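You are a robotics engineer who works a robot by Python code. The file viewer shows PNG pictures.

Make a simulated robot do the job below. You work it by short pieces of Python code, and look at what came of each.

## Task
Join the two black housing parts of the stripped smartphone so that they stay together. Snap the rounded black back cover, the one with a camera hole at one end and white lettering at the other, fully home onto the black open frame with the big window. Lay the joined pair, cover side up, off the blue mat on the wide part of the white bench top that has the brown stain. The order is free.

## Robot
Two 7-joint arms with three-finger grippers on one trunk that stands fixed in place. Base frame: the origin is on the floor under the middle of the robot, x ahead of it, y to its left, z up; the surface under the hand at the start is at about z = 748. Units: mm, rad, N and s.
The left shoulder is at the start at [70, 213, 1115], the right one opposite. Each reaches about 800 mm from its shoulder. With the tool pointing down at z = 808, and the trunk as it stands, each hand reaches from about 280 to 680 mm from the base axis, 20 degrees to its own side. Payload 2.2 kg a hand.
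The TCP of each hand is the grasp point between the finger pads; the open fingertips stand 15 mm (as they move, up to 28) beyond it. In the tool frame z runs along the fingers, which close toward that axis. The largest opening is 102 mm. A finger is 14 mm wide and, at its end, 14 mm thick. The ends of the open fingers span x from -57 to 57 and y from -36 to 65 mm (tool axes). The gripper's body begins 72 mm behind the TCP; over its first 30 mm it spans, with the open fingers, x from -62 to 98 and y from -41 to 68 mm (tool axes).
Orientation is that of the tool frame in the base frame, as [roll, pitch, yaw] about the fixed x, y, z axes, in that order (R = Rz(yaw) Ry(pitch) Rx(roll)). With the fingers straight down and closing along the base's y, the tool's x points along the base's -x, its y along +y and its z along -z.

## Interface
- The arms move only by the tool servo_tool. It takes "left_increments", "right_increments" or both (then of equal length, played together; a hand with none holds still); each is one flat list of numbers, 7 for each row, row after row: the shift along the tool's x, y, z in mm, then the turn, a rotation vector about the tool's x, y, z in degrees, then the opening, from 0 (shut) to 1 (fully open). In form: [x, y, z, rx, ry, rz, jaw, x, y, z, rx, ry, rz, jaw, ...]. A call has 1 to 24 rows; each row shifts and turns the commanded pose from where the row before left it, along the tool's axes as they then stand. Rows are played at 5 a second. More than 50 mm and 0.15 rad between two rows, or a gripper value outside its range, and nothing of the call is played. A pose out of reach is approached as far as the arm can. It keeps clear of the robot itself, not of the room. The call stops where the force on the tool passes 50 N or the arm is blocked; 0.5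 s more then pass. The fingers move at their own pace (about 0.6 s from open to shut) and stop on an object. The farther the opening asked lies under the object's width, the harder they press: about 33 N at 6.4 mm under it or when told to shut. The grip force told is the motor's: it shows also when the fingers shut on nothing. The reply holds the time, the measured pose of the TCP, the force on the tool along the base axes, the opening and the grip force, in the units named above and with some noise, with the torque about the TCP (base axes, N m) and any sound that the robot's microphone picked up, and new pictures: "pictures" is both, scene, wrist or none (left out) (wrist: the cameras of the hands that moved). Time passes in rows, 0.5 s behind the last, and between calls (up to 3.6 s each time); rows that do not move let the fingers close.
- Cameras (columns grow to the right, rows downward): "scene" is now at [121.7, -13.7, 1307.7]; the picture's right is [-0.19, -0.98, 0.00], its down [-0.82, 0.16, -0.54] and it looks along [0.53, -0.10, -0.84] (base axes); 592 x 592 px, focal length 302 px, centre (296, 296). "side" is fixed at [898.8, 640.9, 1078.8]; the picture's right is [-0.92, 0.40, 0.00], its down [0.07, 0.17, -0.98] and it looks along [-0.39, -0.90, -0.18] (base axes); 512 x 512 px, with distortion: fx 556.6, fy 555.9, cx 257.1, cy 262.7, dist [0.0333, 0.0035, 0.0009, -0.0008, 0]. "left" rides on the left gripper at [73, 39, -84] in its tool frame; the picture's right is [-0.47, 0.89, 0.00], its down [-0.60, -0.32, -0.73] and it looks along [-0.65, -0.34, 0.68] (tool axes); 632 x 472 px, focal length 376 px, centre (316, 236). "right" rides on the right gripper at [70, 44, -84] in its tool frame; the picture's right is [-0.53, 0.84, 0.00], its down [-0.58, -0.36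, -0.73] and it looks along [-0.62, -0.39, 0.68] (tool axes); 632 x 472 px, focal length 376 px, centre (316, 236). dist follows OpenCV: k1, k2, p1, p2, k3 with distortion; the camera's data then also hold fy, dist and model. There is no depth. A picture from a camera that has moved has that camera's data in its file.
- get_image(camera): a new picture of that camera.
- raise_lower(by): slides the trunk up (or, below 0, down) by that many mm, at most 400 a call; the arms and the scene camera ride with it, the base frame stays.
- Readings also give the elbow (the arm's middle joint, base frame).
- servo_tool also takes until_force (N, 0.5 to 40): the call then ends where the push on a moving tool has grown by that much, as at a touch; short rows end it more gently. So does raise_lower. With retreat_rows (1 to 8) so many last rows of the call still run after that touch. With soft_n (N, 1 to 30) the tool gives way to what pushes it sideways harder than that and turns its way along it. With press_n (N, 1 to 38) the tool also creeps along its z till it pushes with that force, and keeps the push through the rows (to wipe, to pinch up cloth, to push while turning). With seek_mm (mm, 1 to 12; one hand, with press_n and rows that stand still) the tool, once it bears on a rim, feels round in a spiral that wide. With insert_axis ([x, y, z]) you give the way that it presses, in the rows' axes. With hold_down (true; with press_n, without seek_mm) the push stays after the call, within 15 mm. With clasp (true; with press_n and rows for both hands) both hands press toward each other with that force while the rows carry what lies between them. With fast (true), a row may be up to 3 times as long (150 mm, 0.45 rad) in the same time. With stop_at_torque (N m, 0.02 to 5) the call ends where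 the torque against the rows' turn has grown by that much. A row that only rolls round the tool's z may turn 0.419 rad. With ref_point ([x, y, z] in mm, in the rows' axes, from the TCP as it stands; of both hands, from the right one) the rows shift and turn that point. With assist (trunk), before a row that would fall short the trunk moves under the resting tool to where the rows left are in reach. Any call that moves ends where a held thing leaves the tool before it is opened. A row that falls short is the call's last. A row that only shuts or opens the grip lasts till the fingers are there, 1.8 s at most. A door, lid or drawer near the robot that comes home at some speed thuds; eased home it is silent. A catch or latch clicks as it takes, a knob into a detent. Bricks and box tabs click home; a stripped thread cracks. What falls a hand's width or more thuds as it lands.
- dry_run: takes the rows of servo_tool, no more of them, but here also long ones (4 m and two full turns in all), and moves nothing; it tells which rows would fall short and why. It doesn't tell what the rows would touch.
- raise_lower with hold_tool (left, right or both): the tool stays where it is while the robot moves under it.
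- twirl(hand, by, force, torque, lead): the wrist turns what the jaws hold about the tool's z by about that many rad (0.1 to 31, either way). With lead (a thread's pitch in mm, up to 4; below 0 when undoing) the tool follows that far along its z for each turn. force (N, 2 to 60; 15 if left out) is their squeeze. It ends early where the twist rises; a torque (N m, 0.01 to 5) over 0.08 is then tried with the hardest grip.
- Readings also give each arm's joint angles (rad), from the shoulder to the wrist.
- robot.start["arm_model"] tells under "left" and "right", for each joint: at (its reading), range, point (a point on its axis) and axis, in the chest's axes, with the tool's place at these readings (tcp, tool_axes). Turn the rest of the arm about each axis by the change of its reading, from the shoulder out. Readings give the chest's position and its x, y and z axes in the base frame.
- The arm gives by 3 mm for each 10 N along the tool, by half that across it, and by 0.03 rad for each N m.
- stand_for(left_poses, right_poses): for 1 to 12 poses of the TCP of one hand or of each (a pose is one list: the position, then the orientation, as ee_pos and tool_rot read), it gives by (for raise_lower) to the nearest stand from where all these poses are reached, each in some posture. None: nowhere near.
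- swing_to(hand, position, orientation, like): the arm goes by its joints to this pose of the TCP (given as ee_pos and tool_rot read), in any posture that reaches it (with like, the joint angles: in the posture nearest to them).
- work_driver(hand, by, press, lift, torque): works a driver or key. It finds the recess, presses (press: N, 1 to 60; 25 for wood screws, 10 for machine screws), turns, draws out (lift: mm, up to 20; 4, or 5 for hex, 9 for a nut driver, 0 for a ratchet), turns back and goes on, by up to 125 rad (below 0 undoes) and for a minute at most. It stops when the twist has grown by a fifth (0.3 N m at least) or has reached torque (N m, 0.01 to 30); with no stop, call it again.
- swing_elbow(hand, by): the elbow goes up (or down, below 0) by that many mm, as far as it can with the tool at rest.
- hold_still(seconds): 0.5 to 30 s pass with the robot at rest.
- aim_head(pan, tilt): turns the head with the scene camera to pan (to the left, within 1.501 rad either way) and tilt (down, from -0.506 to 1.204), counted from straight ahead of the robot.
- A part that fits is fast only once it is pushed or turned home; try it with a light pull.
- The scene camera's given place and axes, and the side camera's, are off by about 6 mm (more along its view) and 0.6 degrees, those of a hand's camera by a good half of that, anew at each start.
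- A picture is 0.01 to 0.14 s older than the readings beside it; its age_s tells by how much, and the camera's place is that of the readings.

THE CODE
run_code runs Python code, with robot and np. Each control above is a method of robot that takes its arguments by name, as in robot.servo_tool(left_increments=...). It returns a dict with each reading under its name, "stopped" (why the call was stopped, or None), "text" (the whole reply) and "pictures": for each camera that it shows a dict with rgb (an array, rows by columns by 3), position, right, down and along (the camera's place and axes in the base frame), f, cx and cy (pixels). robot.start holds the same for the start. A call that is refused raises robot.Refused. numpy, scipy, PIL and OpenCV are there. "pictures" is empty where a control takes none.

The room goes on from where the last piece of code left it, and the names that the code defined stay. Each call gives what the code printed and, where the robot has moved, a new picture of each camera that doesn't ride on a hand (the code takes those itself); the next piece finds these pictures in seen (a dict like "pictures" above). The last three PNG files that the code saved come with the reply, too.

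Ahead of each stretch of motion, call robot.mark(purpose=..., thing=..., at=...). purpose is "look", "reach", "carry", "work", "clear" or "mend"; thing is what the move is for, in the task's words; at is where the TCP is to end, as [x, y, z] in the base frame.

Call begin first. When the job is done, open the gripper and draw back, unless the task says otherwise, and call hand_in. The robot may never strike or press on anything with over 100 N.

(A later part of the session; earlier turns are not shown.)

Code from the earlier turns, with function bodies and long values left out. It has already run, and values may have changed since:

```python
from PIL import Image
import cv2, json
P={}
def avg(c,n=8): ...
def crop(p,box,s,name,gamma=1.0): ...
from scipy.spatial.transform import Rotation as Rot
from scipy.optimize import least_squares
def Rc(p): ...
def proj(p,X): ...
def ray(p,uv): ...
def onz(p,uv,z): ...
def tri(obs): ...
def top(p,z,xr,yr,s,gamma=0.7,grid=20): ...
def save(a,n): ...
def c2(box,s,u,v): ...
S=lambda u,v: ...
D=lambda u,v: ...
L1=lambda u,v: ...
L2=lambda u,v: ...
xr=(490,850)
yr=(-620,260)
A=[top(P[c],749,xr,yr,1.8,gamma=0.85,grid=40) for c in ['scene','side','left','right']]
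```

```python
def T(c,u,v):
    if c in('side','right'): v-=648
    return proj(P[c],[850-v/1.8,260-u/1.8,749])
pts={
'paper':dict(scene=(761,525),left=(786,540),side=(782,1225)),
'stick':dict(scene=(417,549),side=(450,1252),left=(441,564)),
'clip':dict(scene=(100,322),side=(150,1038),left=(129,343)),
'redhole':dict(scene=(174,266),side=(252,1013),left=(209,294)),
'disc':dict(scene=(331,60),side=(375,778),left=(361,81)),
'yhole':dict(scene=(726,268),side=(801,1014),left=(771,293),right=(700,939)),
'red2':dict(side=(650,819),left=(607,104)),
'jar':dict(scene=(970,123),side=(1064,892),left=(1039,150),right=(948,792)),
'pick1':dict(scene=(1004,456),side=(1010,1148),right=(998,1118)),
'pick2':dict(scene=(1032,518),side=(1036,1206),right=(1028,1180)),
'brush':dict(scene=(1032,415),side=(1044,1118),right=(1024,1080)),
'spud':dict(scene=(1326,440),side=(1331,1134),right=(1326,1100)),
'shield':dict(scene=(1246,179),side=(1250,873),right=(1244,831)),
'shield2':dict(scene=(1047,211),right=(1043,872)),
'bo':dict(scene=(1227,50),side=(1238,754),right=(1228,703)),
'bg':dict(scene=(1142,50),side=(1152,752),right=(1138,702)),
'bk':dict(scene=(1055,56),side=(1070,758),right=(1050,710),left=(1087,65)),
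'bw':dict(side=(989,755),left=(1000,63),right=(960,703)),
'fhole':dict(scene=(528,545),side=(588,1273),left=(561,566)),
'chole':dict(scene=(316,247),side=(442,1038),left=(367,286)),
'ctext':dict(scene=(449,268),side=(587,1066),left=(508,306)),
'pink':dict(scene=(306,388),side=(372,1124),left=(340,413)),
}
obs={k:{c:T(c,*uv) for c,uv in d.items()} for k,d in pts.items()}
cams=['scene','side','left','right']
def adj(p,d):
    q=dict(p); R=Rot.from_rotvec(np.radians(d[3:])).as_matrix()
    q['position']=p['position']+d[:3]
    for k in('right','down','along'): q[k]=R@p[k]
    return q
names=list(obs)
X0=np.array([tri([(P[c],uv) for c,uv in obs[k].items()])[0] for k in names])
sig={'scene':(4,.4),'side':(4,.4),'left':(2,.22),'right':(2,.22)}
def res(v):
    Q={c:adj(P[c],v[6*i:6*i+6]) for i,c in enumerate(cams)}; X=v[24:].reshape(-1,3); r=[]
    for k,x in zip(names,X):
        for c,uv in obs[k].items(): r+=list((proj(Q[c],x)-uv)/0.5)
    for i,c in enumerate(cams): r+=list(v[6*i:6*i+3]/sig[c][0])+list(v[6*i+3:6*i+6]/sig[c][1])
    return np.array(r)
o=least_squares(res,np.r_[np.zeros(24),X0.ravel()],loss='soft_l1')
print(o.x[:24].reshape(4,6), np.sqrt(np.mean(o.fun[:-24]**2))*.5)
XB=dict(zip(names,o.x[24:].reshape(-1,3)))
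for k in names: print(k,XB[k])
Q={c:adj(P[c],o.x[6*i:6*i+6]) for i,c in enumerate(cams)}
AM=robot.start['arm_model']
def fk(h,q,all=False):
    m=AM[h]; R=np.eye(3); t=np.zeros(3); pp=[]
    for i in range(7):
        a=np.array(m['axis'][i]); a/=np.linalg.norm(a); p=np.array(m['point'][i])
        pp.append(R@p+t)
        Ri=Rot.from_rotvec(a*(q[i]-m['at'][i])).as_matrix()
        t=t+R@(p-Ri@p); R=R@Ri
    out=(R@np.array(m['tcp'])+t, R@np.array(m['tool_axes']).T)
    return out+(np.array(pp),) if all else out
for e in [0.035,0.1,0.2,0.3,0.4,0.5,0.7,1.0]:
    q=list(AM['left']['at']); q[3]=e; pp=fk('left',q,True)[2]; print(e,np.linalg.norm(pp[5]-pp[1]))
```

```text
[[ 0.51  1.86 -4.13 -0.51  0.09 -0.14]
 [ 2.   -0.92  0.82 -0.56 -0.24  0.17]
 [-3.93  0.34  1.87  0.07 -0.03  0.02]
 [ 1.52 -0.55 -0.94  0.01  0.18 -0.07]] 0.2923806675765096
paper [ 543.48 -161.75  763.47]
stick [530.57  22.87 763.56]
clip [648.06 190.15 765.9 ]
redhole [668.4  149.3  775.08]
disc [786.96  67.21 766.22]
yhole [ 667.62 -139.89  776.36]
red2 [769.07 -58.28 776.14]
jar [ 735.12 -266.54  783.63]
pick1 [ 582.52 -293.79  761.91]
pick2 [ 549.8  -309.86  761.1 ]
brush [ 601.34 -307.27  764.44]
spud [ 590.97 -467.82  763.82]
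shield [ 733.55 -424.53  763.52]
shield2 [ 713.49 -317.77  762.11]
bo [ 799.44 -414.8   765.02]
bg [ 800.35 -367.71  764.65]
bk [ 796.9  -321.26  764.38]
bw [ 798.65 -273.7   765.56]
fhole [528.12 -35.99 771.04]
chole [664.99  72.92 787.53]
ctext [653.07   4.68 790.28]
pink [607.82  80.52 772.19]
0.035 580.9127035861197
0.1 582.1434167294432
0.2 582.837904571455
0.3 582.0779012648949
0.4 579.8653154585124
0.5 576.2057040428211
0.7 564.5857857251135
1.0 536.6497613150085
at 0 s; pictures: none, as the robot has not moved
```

```python
save(np.hstack([top(Q[c],789,(600,740),(-40,110),5,gamma=0.6) for c in ['left','side']]),'a.png')
save(np.vstack([top(Q[c],771,(500,590),(-150,10),5,gamma=0.6) for c in ['left','side','scene']]),'b.png')
save(top(Q['right'],761,(490,800),(-680,-200),3,gamma=1),'c.png')
def pose(pos,yaw,tilt=0,tdir=0):
    # yaw: direction of the tool's y; tilt: fingers lean toward base direction tdir
    R0=Rot.from_euler('z',yaw-90,degrees=True).as_matrix()@np.diag([-1.,1,-1])
    ax=np.array([np.sin(np.radians(tdir)),-np.cos(np.radians(tdir)),0])
    R=Rot.from_rotvec(ax*np.radians(tilt)).as_matrix()@R0
    return np.array(pos,float),R
def p6(pr): return list(map(float,pr[0]))+list(map(float,Rot.from_matrix(pr[1]).as_euler('xyz')))
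for h,pos,td in [('left',(665,35,798),-16),('right',(665,35,798),22),('right',(655,-420,780),-20),('right',(560,-350,780),-15),('left',(540,-70,780),-30)]:
    for t in [0,5,10,15,20,25]:
        try:
            r=robot.stand_for(**{h+'_poses':[p6(pose(pos,0,t,td))]}); print(h,pos,t,r['text'][:150].replace('\n',' | '))
        except Exception as e: print(e)
```

```text
left (665, 35, 798) 0 by: None
left (665, 35, 798) 5 by: None
left (665, 35, 798) 10 by: None
left (665, 35, 798) 15 by: None
left (665, 35, 798) 20 by: -100.0
left (665, 35, 798) 25 by: -100.0
right (665, 35, 798) 0 by: None
right (665, 35, 798) 5 by: None
right (665, 35, 798) 10 by: None
right (665, 35, 798) 15 by: None
right (665, 35, 798) 20 by: None
right (665, 35, 798) 25 by: None
right (655, -420, 780) 0 by: None
right (655, -420, 780) 5 by: None
right (655, -420, 780) 10 by: None
right (655, -420, 780) 15 by: None
right (655, -420, 780) 20 by: -100.0
right (655, -420, 780) 25 by: -100.0
right (560, -350, 780) 0 by: -100.0
right (560, -350, 780) 5 by: -100.0
right (560, -350, 780) 10 by: -100.0
right (560, -350, 780) 15 by: -100.0
right (560, -350, 780) 20 by: 0.0
right (560, -350, 780) 25 by: 0.0
left (540, -70, 780) 0 by: -100.0
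left (540, -70, 780) 5 by: -100.0
left (540, -70, 780) 10 by: -100.0
left (540, -70, 780) 15 by: -100.0
left (540, -70, 780) 20 by: -100.0
left (540, -70, 780) 25 by: -100.0
at 0 s; pictures: scene, side, a.png, b.png, c.png
```

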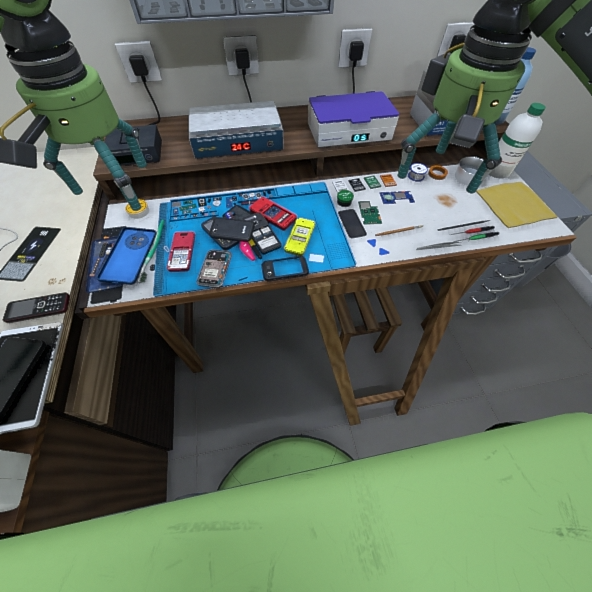

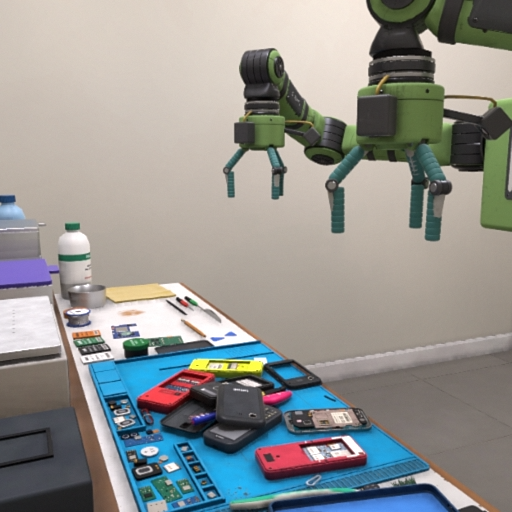

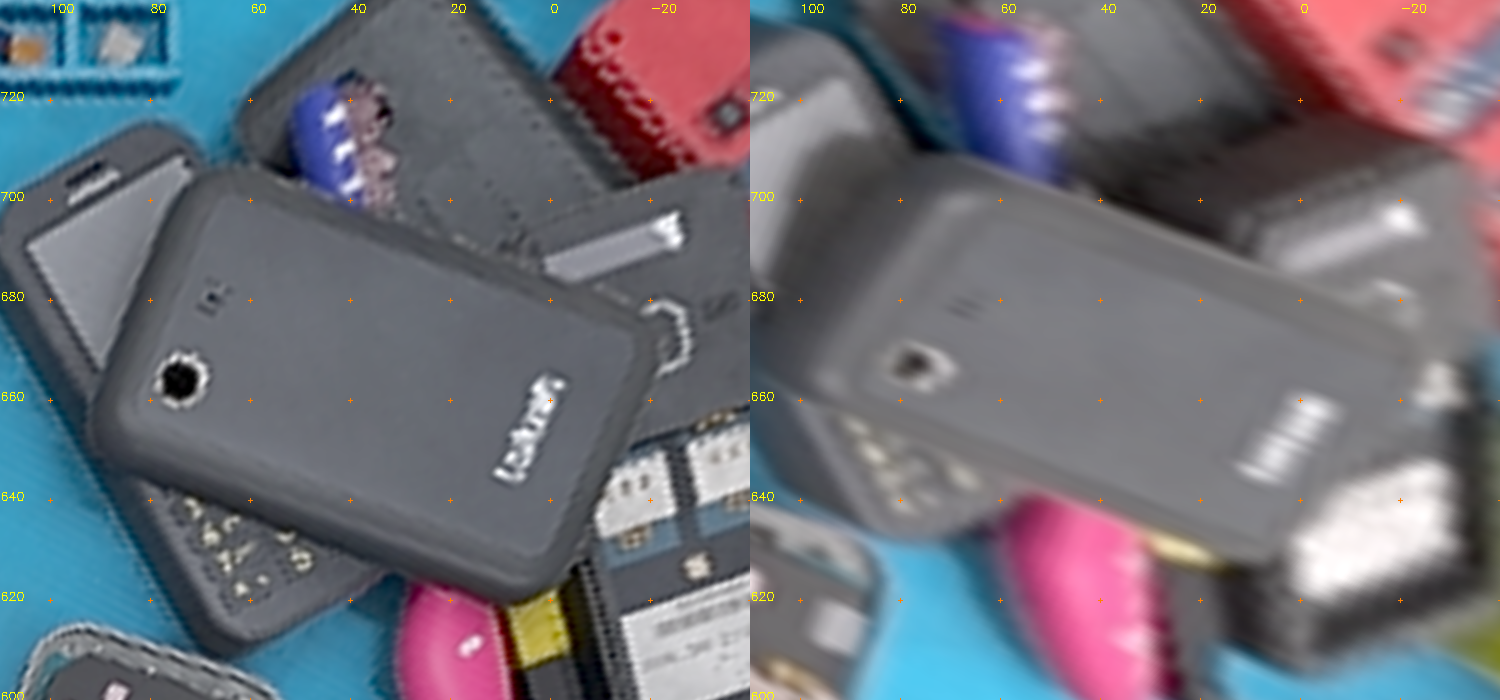

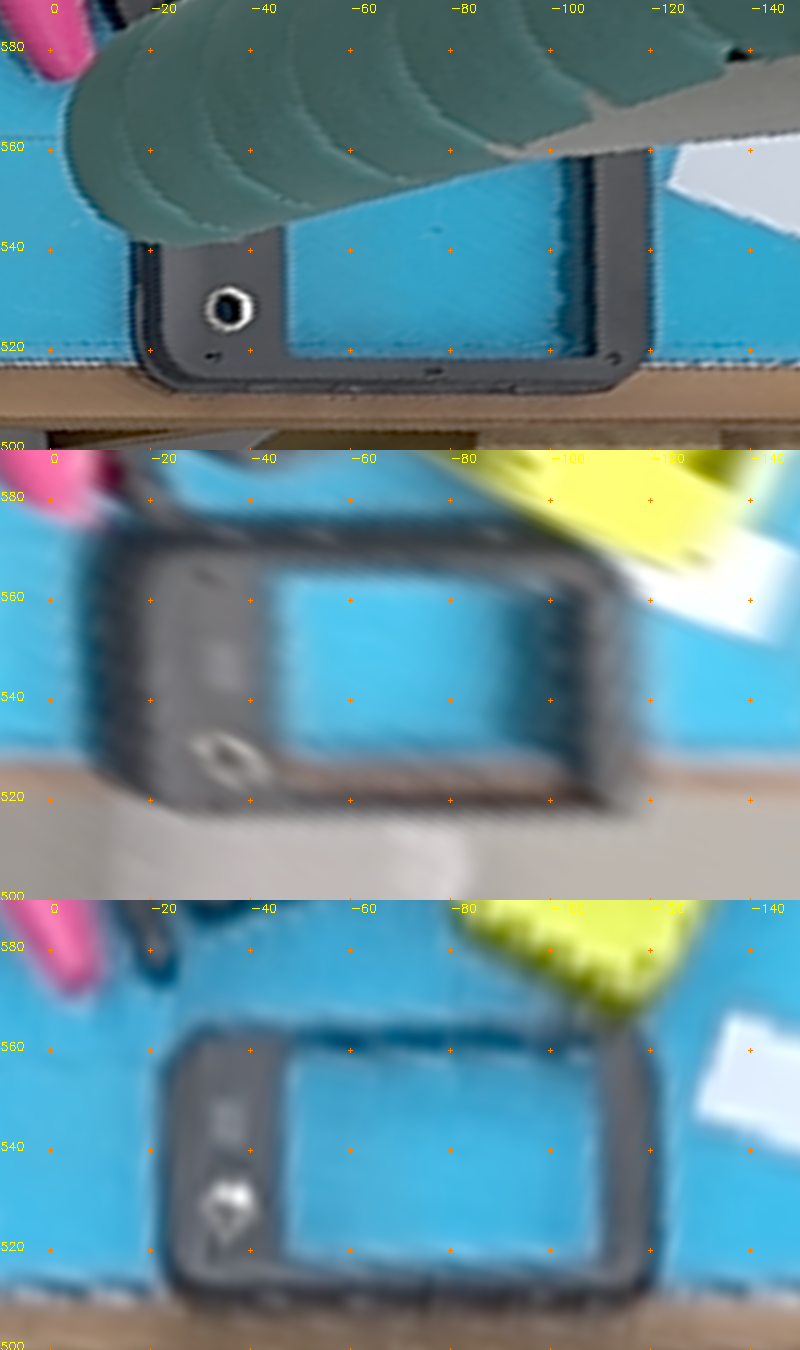

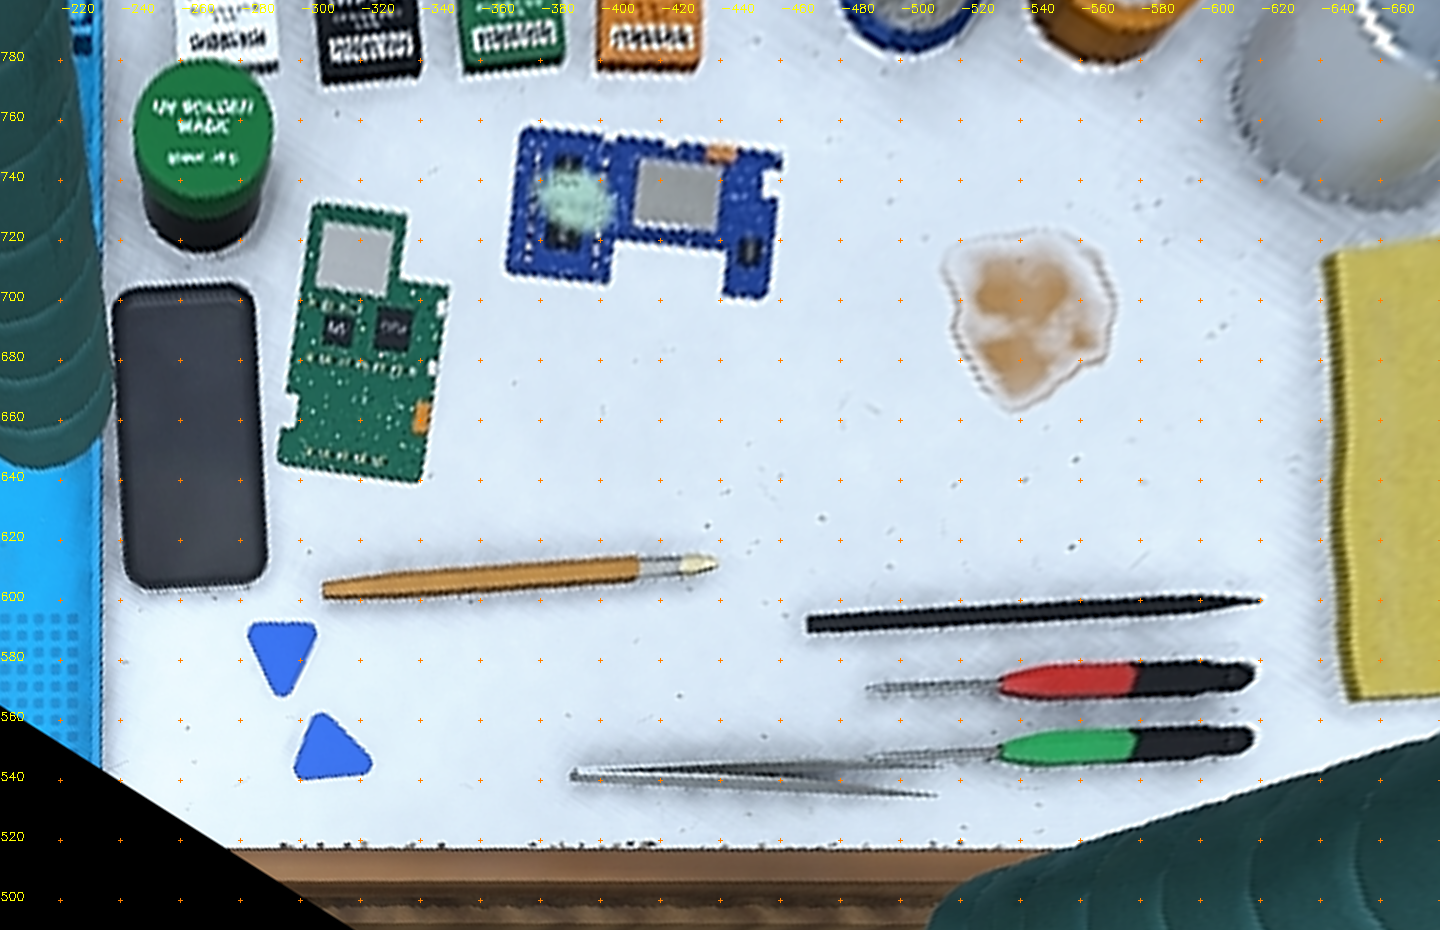

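```python
crop(P['side'],(315,160,465,250),9,'a.png',0.8)
crop(P['side'],(205,375,275,440),16,'b.png',0.5)
crop(P['scene'],(195,205,265,255),16,'c.png',0.5)
state={'r':robot.start}
def cur(h):
    r=state['r']; return np.array(r[h+'_ee_pos'],float),Rot.from_euler('xyz',r[h+'_tool_rot']).as_matrix()
def rows(start,poses,jaw):
    p,R=start; out=[]
    jaws=jaw if hasattr(jaw,'__len__') else [jaw]*len(poses)
    for (p2,R2),j in zip(poses,jaws):
        out+=list(R.T@(p2-p))+list(np.degrees(Rot.from_matrix(R.T@R2).as_rotvec()))+[j]; p,R=p2,R2
    return [float(x) for x in out]
# reach test at shoulder height (as it will be with the trunk 100 lower)
for t in [6,7,8,9,10,12]:
    r=robot.dry_run(left_increments=rows(cur('left'),[pose((652,39,902),96.5,t,-17)],1)); print(t,r['text'][:400])
for t in [6,8,9,10,12]:
    r=robot.dry_run(right_increments=rows(cur('right'),[pose((647,-409,885),120,t,-19)],1)); print(t,r['text'][:400])
```

```text
6 every row is in reach
7 every row is in reach
8 every row is in reach
9 every row is in reach
10 every row is in reach
12 every row is in reach
6 right hand would fall short: row 1 (row 1: joint 7 at its end (1 is at the shoulder); short by 130.0 mm and 0.279 rad; no clear posture reaches the last pose from here; it does with the tool turned by [-0.07, -0.244, 0.0] rad about the base axes; with assist the robot looks for a place from which the rows are in reach)
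8 right hand would fall short: row 1 (row 1: joint 7 at its end (1 is at the shoulder); short by 126.0 mm and 0.279 rad; another posture of the arm reaches the last pose; with assist the robot looks for a place from which the rows are in reach)
9 right hand would fall short: row 1 (row 1: joint 7 at its end (1 is at the shoulder); short by 126.0 mm and 0.297 rad; another posture of the arm reaches the last pose; with assist the robot looks for a place from which the rows are in reach)
10 right hand would fall short: row 1 (row 1: joint 7 at its end (1 is at the shoulder); short by 123.0 mm and 0.297 rad; another posture of the arm reaches the last pose; with assist the robot looks for a place from which the rows are in reach)
12 right hand would fall short: row 1 (row 1: joint 7 at its end (1 is at the shoulder); short by 121.0 mm and 0.279 rad; another posture of the arm reaches the last pose; with assist the robot looks for a place from which the rows are in reach)
at 0 s; pictures: scene, side, a.png, b.png, c.png
```

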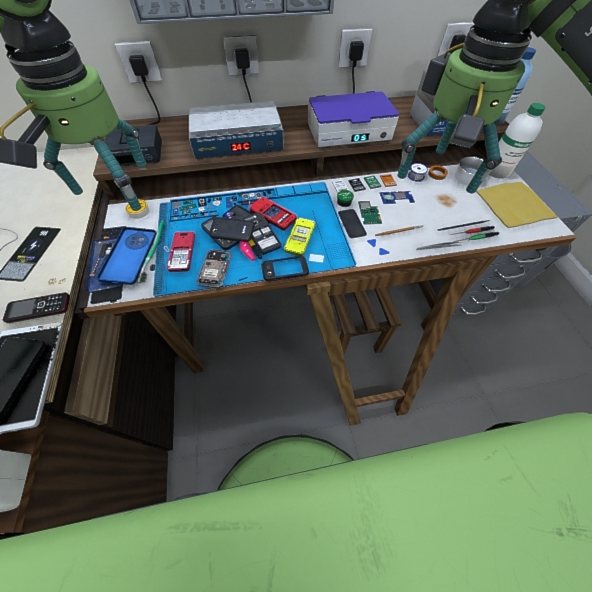

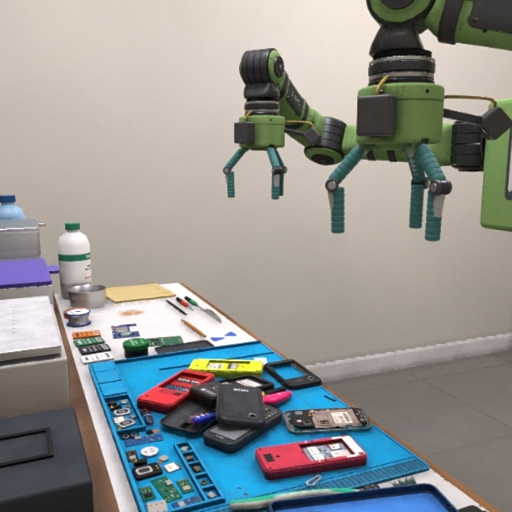

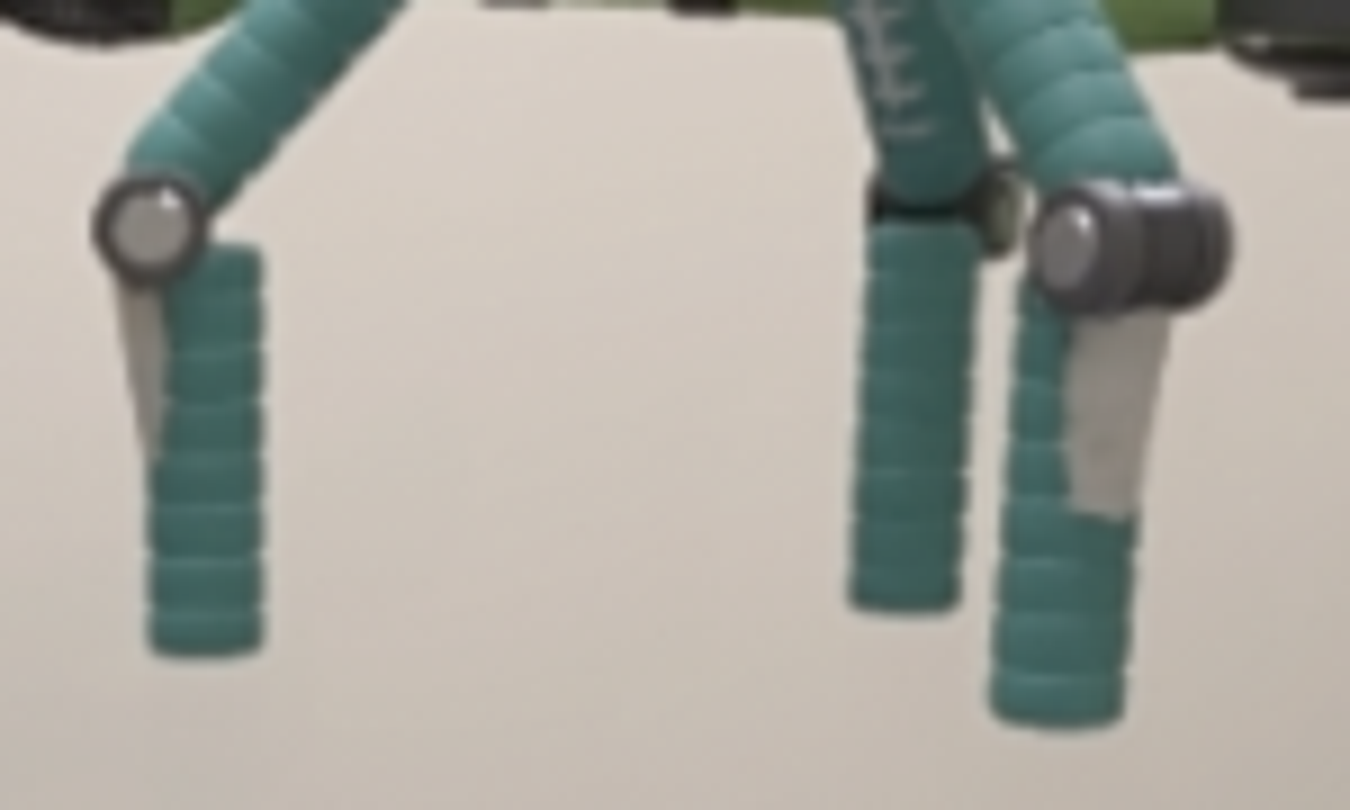

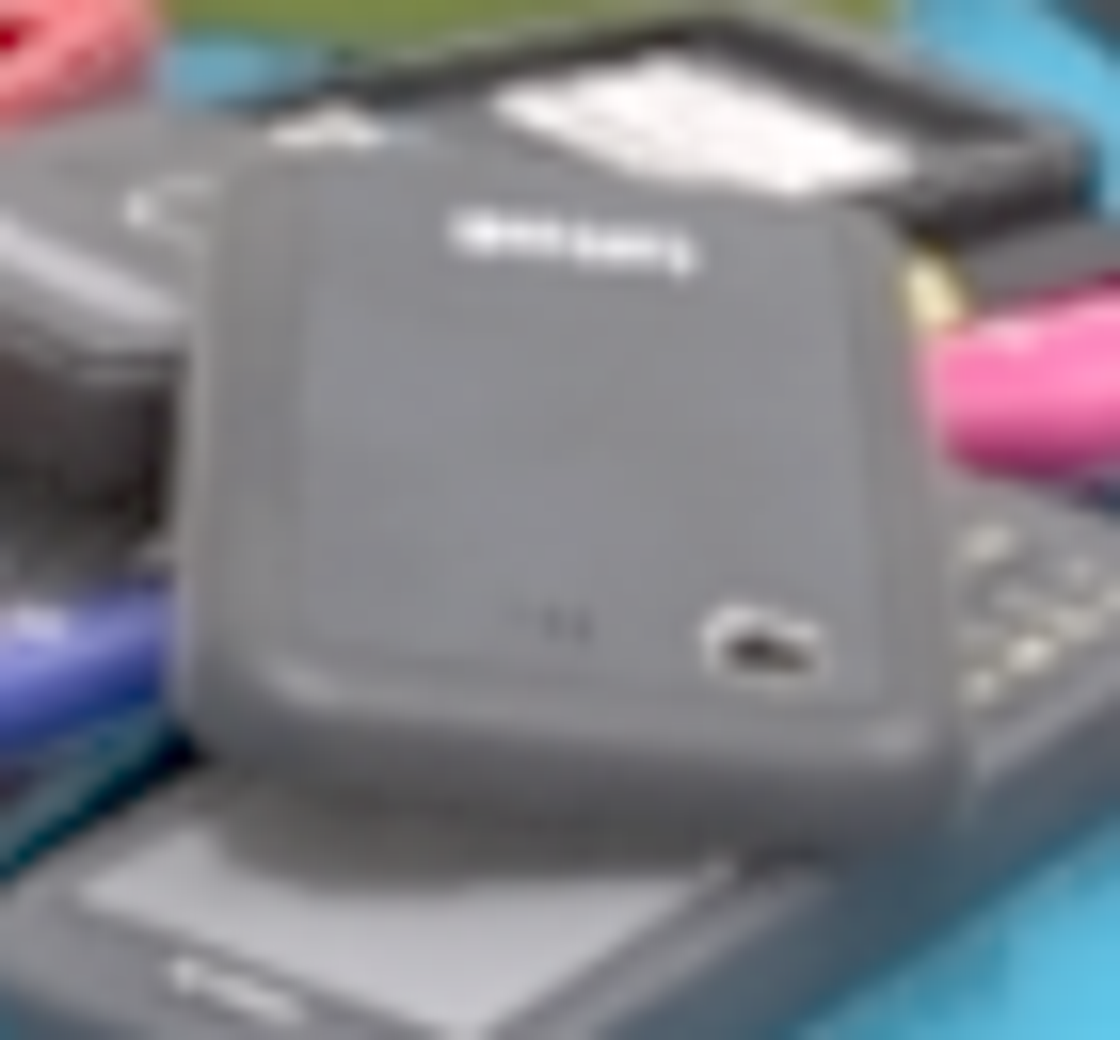

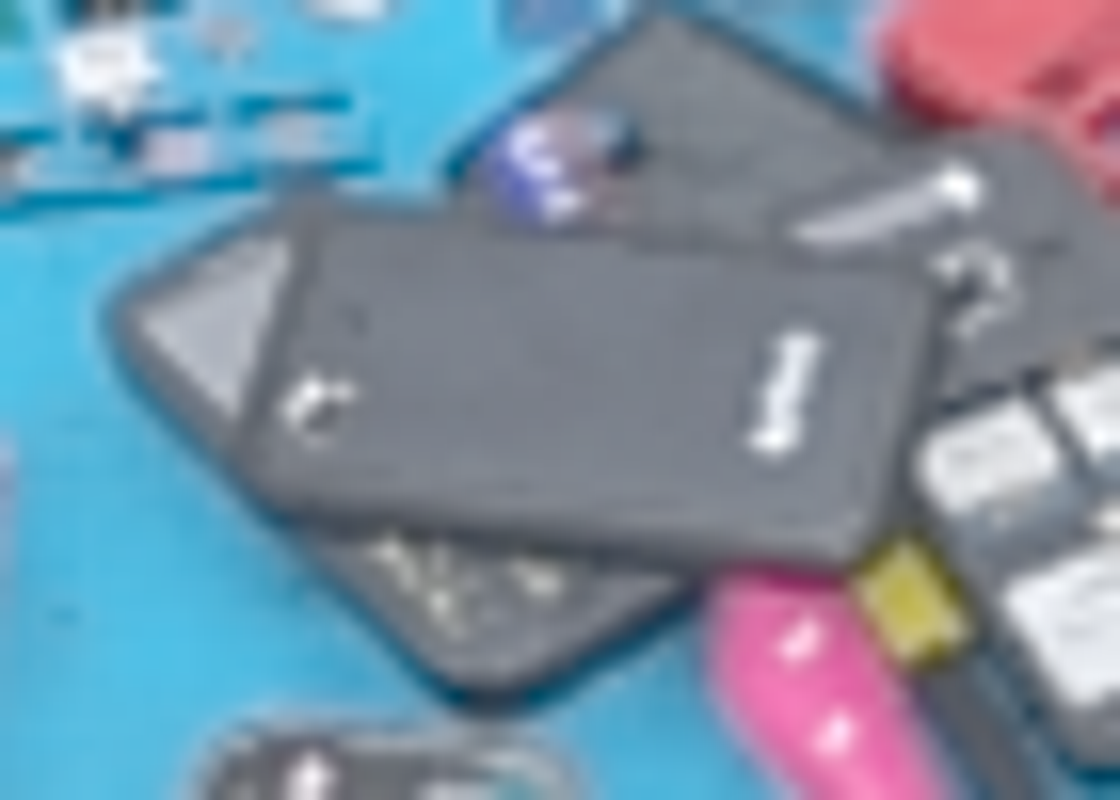

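```python
robot.mark(purpose='reach',thing='black back cover',at=[652,39,803])
r=robot.raise_lower(by=-100); state['r']=r; print(r['text'])
def shot(c,n=8):
    ims=[];ps=[];Rs=[];cp=[];cr=[];g=[]
    h=c if c in('left','right') else 'left'
    for i in range(n):
        r=robot.get_image(camera=c); p=r['pictures'][c]; ims.append(p['rgb'].astype(float)); cp.append(p['position']); cr.append(Rc(p))
        if h+'_ee_pos' in r: ps.append(r[h+'_ee_pos']); Rs.append(r[h+'_tool_rot']); g.append(r[h+'_finger_gap'])
    p=dict(p); p['rgb']=np.clip(np.mean(ims,0)+.5,0,255).astype(np.uint8); p['fl']=np.mean(ims,0)
    p['position']=np.mean(cp,0); M=np.mean(cr,0); p['right'],p['down'],p['along']=M
    p['sd']=np.std(cp,0)
    if ps: p['tcp']=np.mean(ps,0); p['R']=Rot.from_euler('xyz',Rs).mean().as_matrix(); p['gap']=np.mean(g)
    return p
V={'l0':P['left'],'r0':P['right']}
V['l1']=shot('left'); V['r1']=shot('right'); V['s1']=shot('scene'); V['d1']=shot('side')
print({k:v for k,v in V['l1'].items() if k not in('rgb','fl')})
crop(V['l1'],(0,0,632,472),2,'a.png',0.8)
```

```text
time: 1.9
left_ee_pos: [544.4, 173.9, 923.7]
left_tool_rot: [3.141, 0.003, 3.141]
left_ft_force: [-0.8, 0.6, -0.1]
left_moment: [-0.01, 0.02, 0.01]
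left_finger_gap: 100.2
left_grip_force: 0.1
left_joint angles: [1.744, 0.553, -1.436, 1.333, -1.478, 1.822, -2.342]
left_elbow: [336.2, 348.7, 1065.6]
right_ee_pos: [484.7, -302.6, 933.2]
right_tool_rot: [3.141, 0.0, 3.142]
right_ft_force: [0.2, 0.5, 0.3]
right_moment: [-0.01, -0.02, 0.0]
right_finger_gap: 99.6
right_grip_force: 0.1
right_joint angles: [1.569, 0.929, -1.127, 1.606, -1.555, 2.012, -2.461]
right_elbow: [269.9, -440.7, 1025.5]
trunk travel left (down, up): [-552.0, 388.0]
chest position: [-0.1, 0.4, 1015.3]
chest axes: [[1.0, 0.0, 0.0004], [0.0, 1.0, -0.0001], [-0.0004, 0.0001, 1.0]]
head pan, tilt: [-0.188, 0.997]
{'position': array([ 471.8,  214.6, 1008.7]), 'right': array([ 0.47,  0.89, -0.  ]), 'down': array([ 0.6 , -0.32,  0.73]), 'along': array([ 0.65, -0.34, -0.68]), 'f': 376.4, 'cx': 316.0, 'cy': 236.0, 'age_s': 0.029, 'sd': array([0., 0., 0.])}
at 2 s; pictures: scene, side, a.png
```

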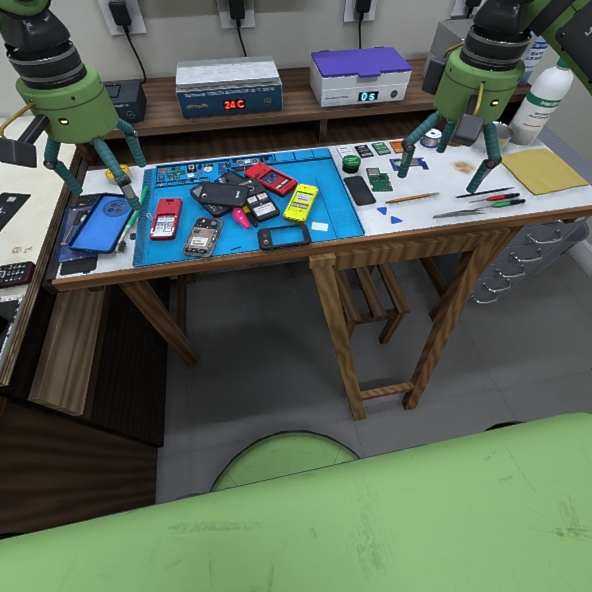

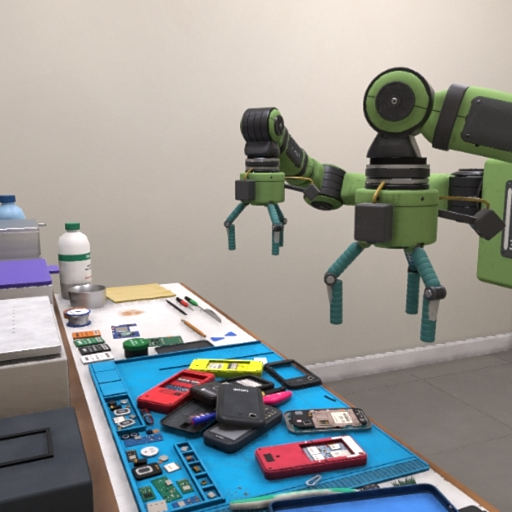

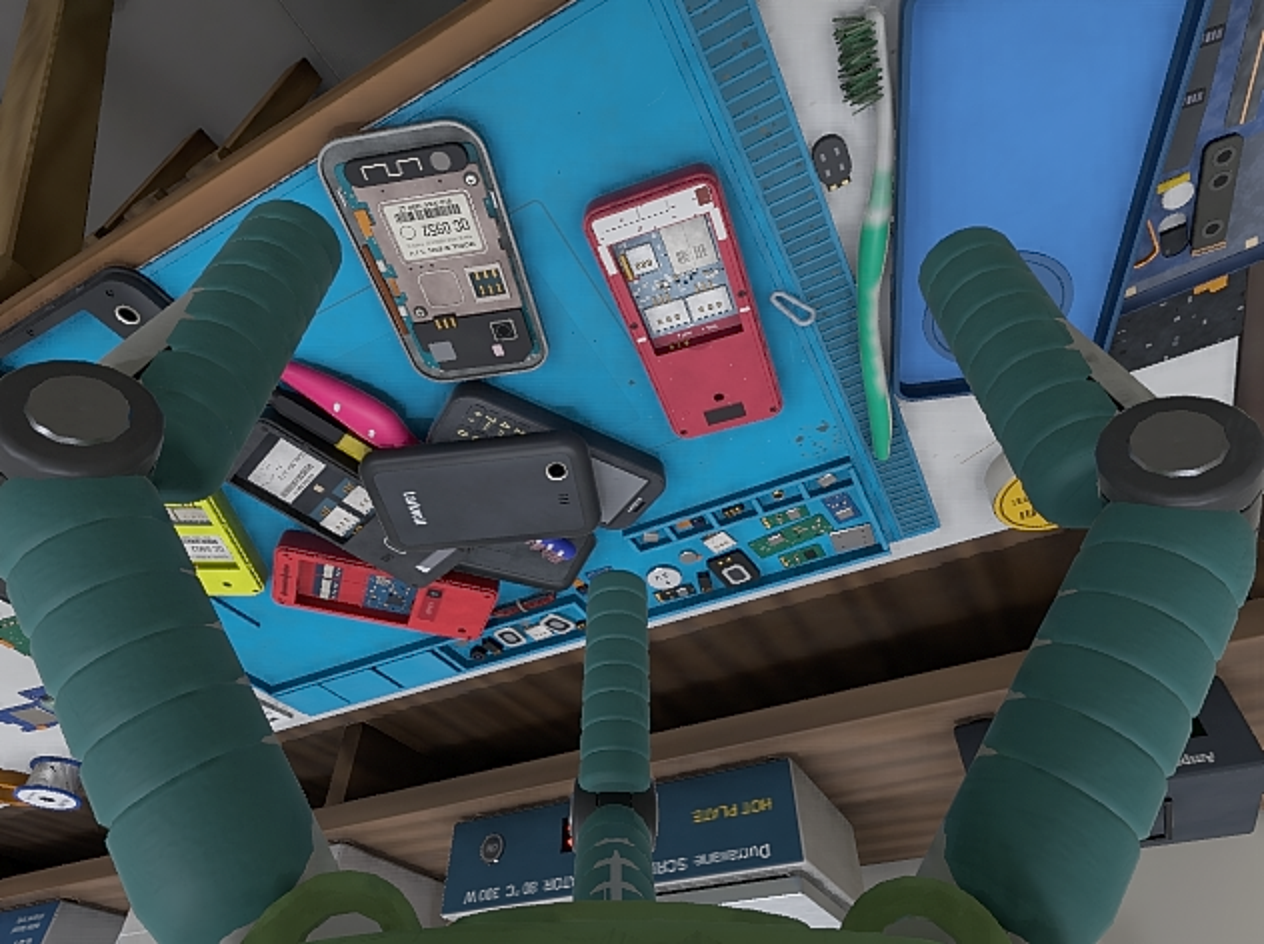

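```python
from scipy.spatial.transform import Slerp
def ease(n):
    t=np.arange(1,n+1)/n; return t*t*(3-2*t) if n>2 else t
def line(a,b,n):
    sl=Slerp([0,1],Rot.from_matrix([a[1],b[1]]))
    return [(a[0]+(b[0]-a[0])*s,sl(s).as_matrix()) for s in ease(n)]
CMD={'left':(np.array([545.0,174.8,924.3]),np.diag([-1.,1,-1])),'right':(np.array([485.0,-303.4,933.3]),np.diag([-1.,1,-1]))}
def brief(r,h):
    print('stopped:',r['stopped']); 
    for l in r['text'].split('\n'):
        if not l.startswith(('right' if h=='left' else 'left','chest axes','head','trunk')): print(l)
def play(h,poses,jaw,**k):
    r=robot.servo_tool(**{h+'_increments':rows(CMD[h],poses,jaw)},**k); state['r']=r; CMD[h]=poses[-1]; brief(r,h); return r
tg=pose((645,42,848),96.5,8,-20)
ps=line(CMD['left'],tg,9)
print(robot.dry_run(left_increments=rows(CMD['left'],ps,.88))['text'])
r=play('left',ps,list(np.linspace(1,.88,4)[1:])+[.88]*6)
print(p6(tg))
V['l2']=shot('left'); V['s2']=shot('scene'); V['d2']=shot('side')
crop(V['l2'],(0,0,632,472),2,'a.png',0.8)
```

```text
every row is in reach
stopped: None
time: 4.2
left_ee_pos: [644.6, 41.7, 847.0]
left_tool_rot: [-3.08, 0.123, -3.023]
left_ft_force: [0.4, -0.1, -0.1]
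left_moment: [0.04, 0.0, 0.04]
left_finger_gap: 87.0
left_grip_force: 0.0
left_joint angles: [1.628, -0.007, -1.494, 0.585, -1.637, 1.529, -2.435]
left_elbow: [369.5, 182.7, 1032.8]
left joints allow a turn about the tool's z of: [0.524, -5.411]
chest position: [0.3, 0.2, 1015.2]
[645.0, 42.0, 848.0, -3.0789656464897046, 0.12487508320463947, -3.024229611364487]
at 4 s; pictures: scene, side, a.png
```

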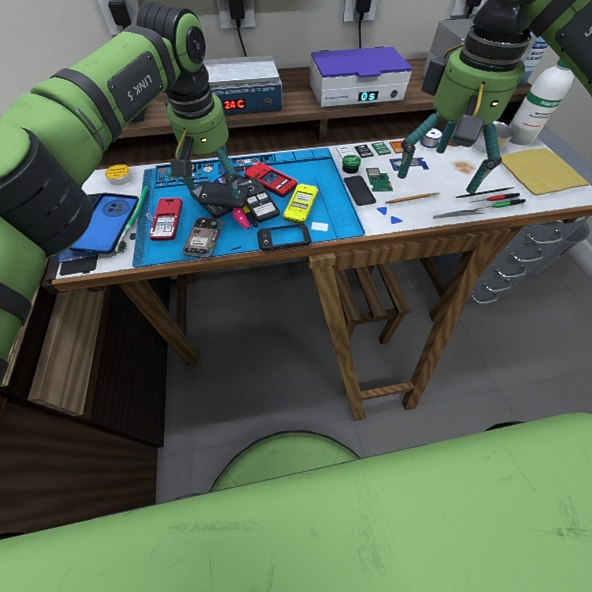

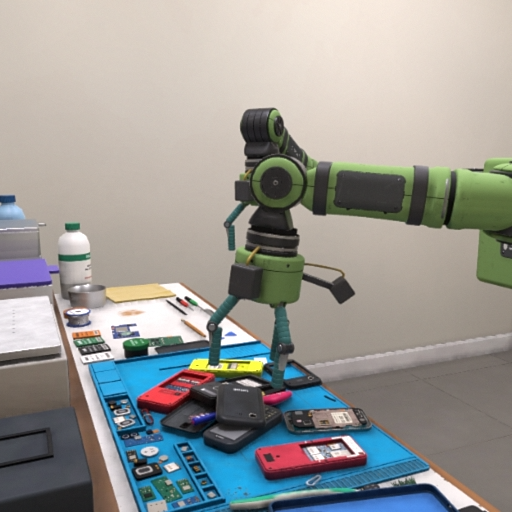

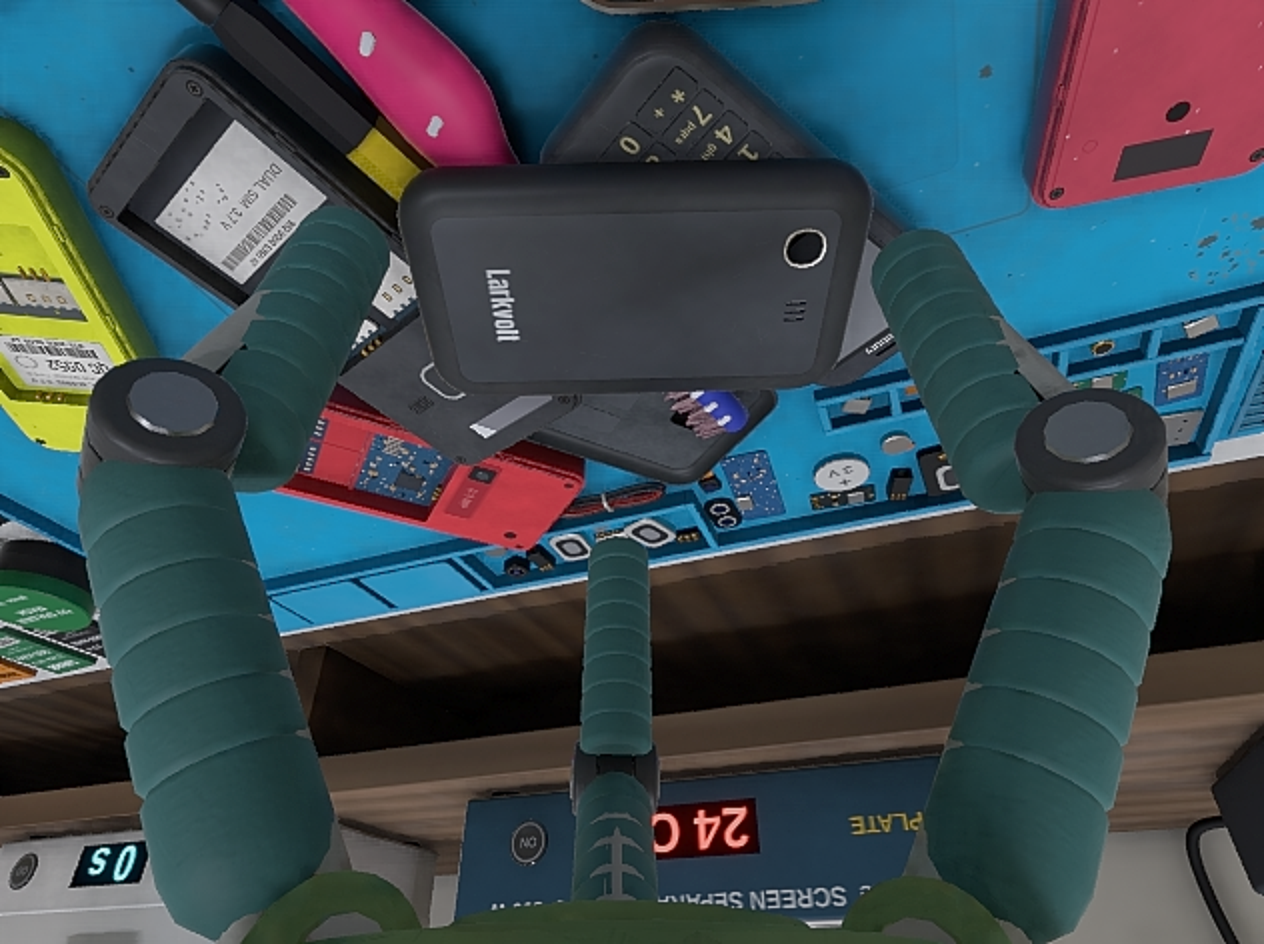

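```python
np.set_printoptions(precision=4)
for k in ['l0','l1','l2','r0','r1']: print(k,V[k]['position'],V[k]['right'],V[k]['down'],V[k]['along'])
print(P['scene']['position'],V['s1']['position'],V['s2']['position'])
rr=robot.get_image(camera='right'); print(rr['text'],rr['pictures']['right']['position'])
a=robot.get_image(camera='left')['pictures']['left']['rgb'].astype(float); print(np.std(a-V['l2']['fl']))
p,R=cur('left'); print(R.T@(V['l2']['position']-p), Rc(V['l2'])@R)
np.set_printoptions(precision=2)
crop(V['l2'],(170,50,470,230),5,'a.png',0.55)
crop(V['l1'],(160,180,350,310),8,'b.png',0.55)
```

```text
l0 [ 471.5  213.4 1108.1] [0.465  0.8853 0.0006] [ 0.6033 -0.3174  0.7316] [ 0.6479 -0.3398 -0.6817]
l1 [ 471.8  214.6 1008.7] [ 0.4652  0.8852 -0.0009] [ 0.6038 -0.3166  0.7316] [ 0.6473 -0.3409 -0.6817]
l2 [557.1  74.7 919.6] [0.3603 0.9328 0.0046] [ 0.5375 -0.2116  0.8163] [ 0.7624 -0.2916 -0.5777]
r0 [ 415.1 -258.6 1117. ] [ 0.5347  0.845  -0.0011] [ 0.5767 -0.364   0.7315] [ 0.6177 -0.3917 -0.6819]
r1 [ 414.3 -258.6 1017.2] [ 0.5344  0.8452 -0.0003] [ 0.5761 -0.364   0.7318] [ 0.6185 -0.3912 -0.6815]
[ 121.7  -13.7 1307.7] [ 121.3  -13.6 1207.9] [ 121.7  -13.8 1207.8]
taken [ 415.2 -259.  1016.7]
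1.7694584979542565
[ 73.4468  37.9773 -84.7308] [[-0.4651  0.8852 -0.0016]
 [-0.605  -0.3192 -0.7294]
 [-0.6462 -0.3383  0.6841]]
at 4 s; pictures: a.png, b.png
```

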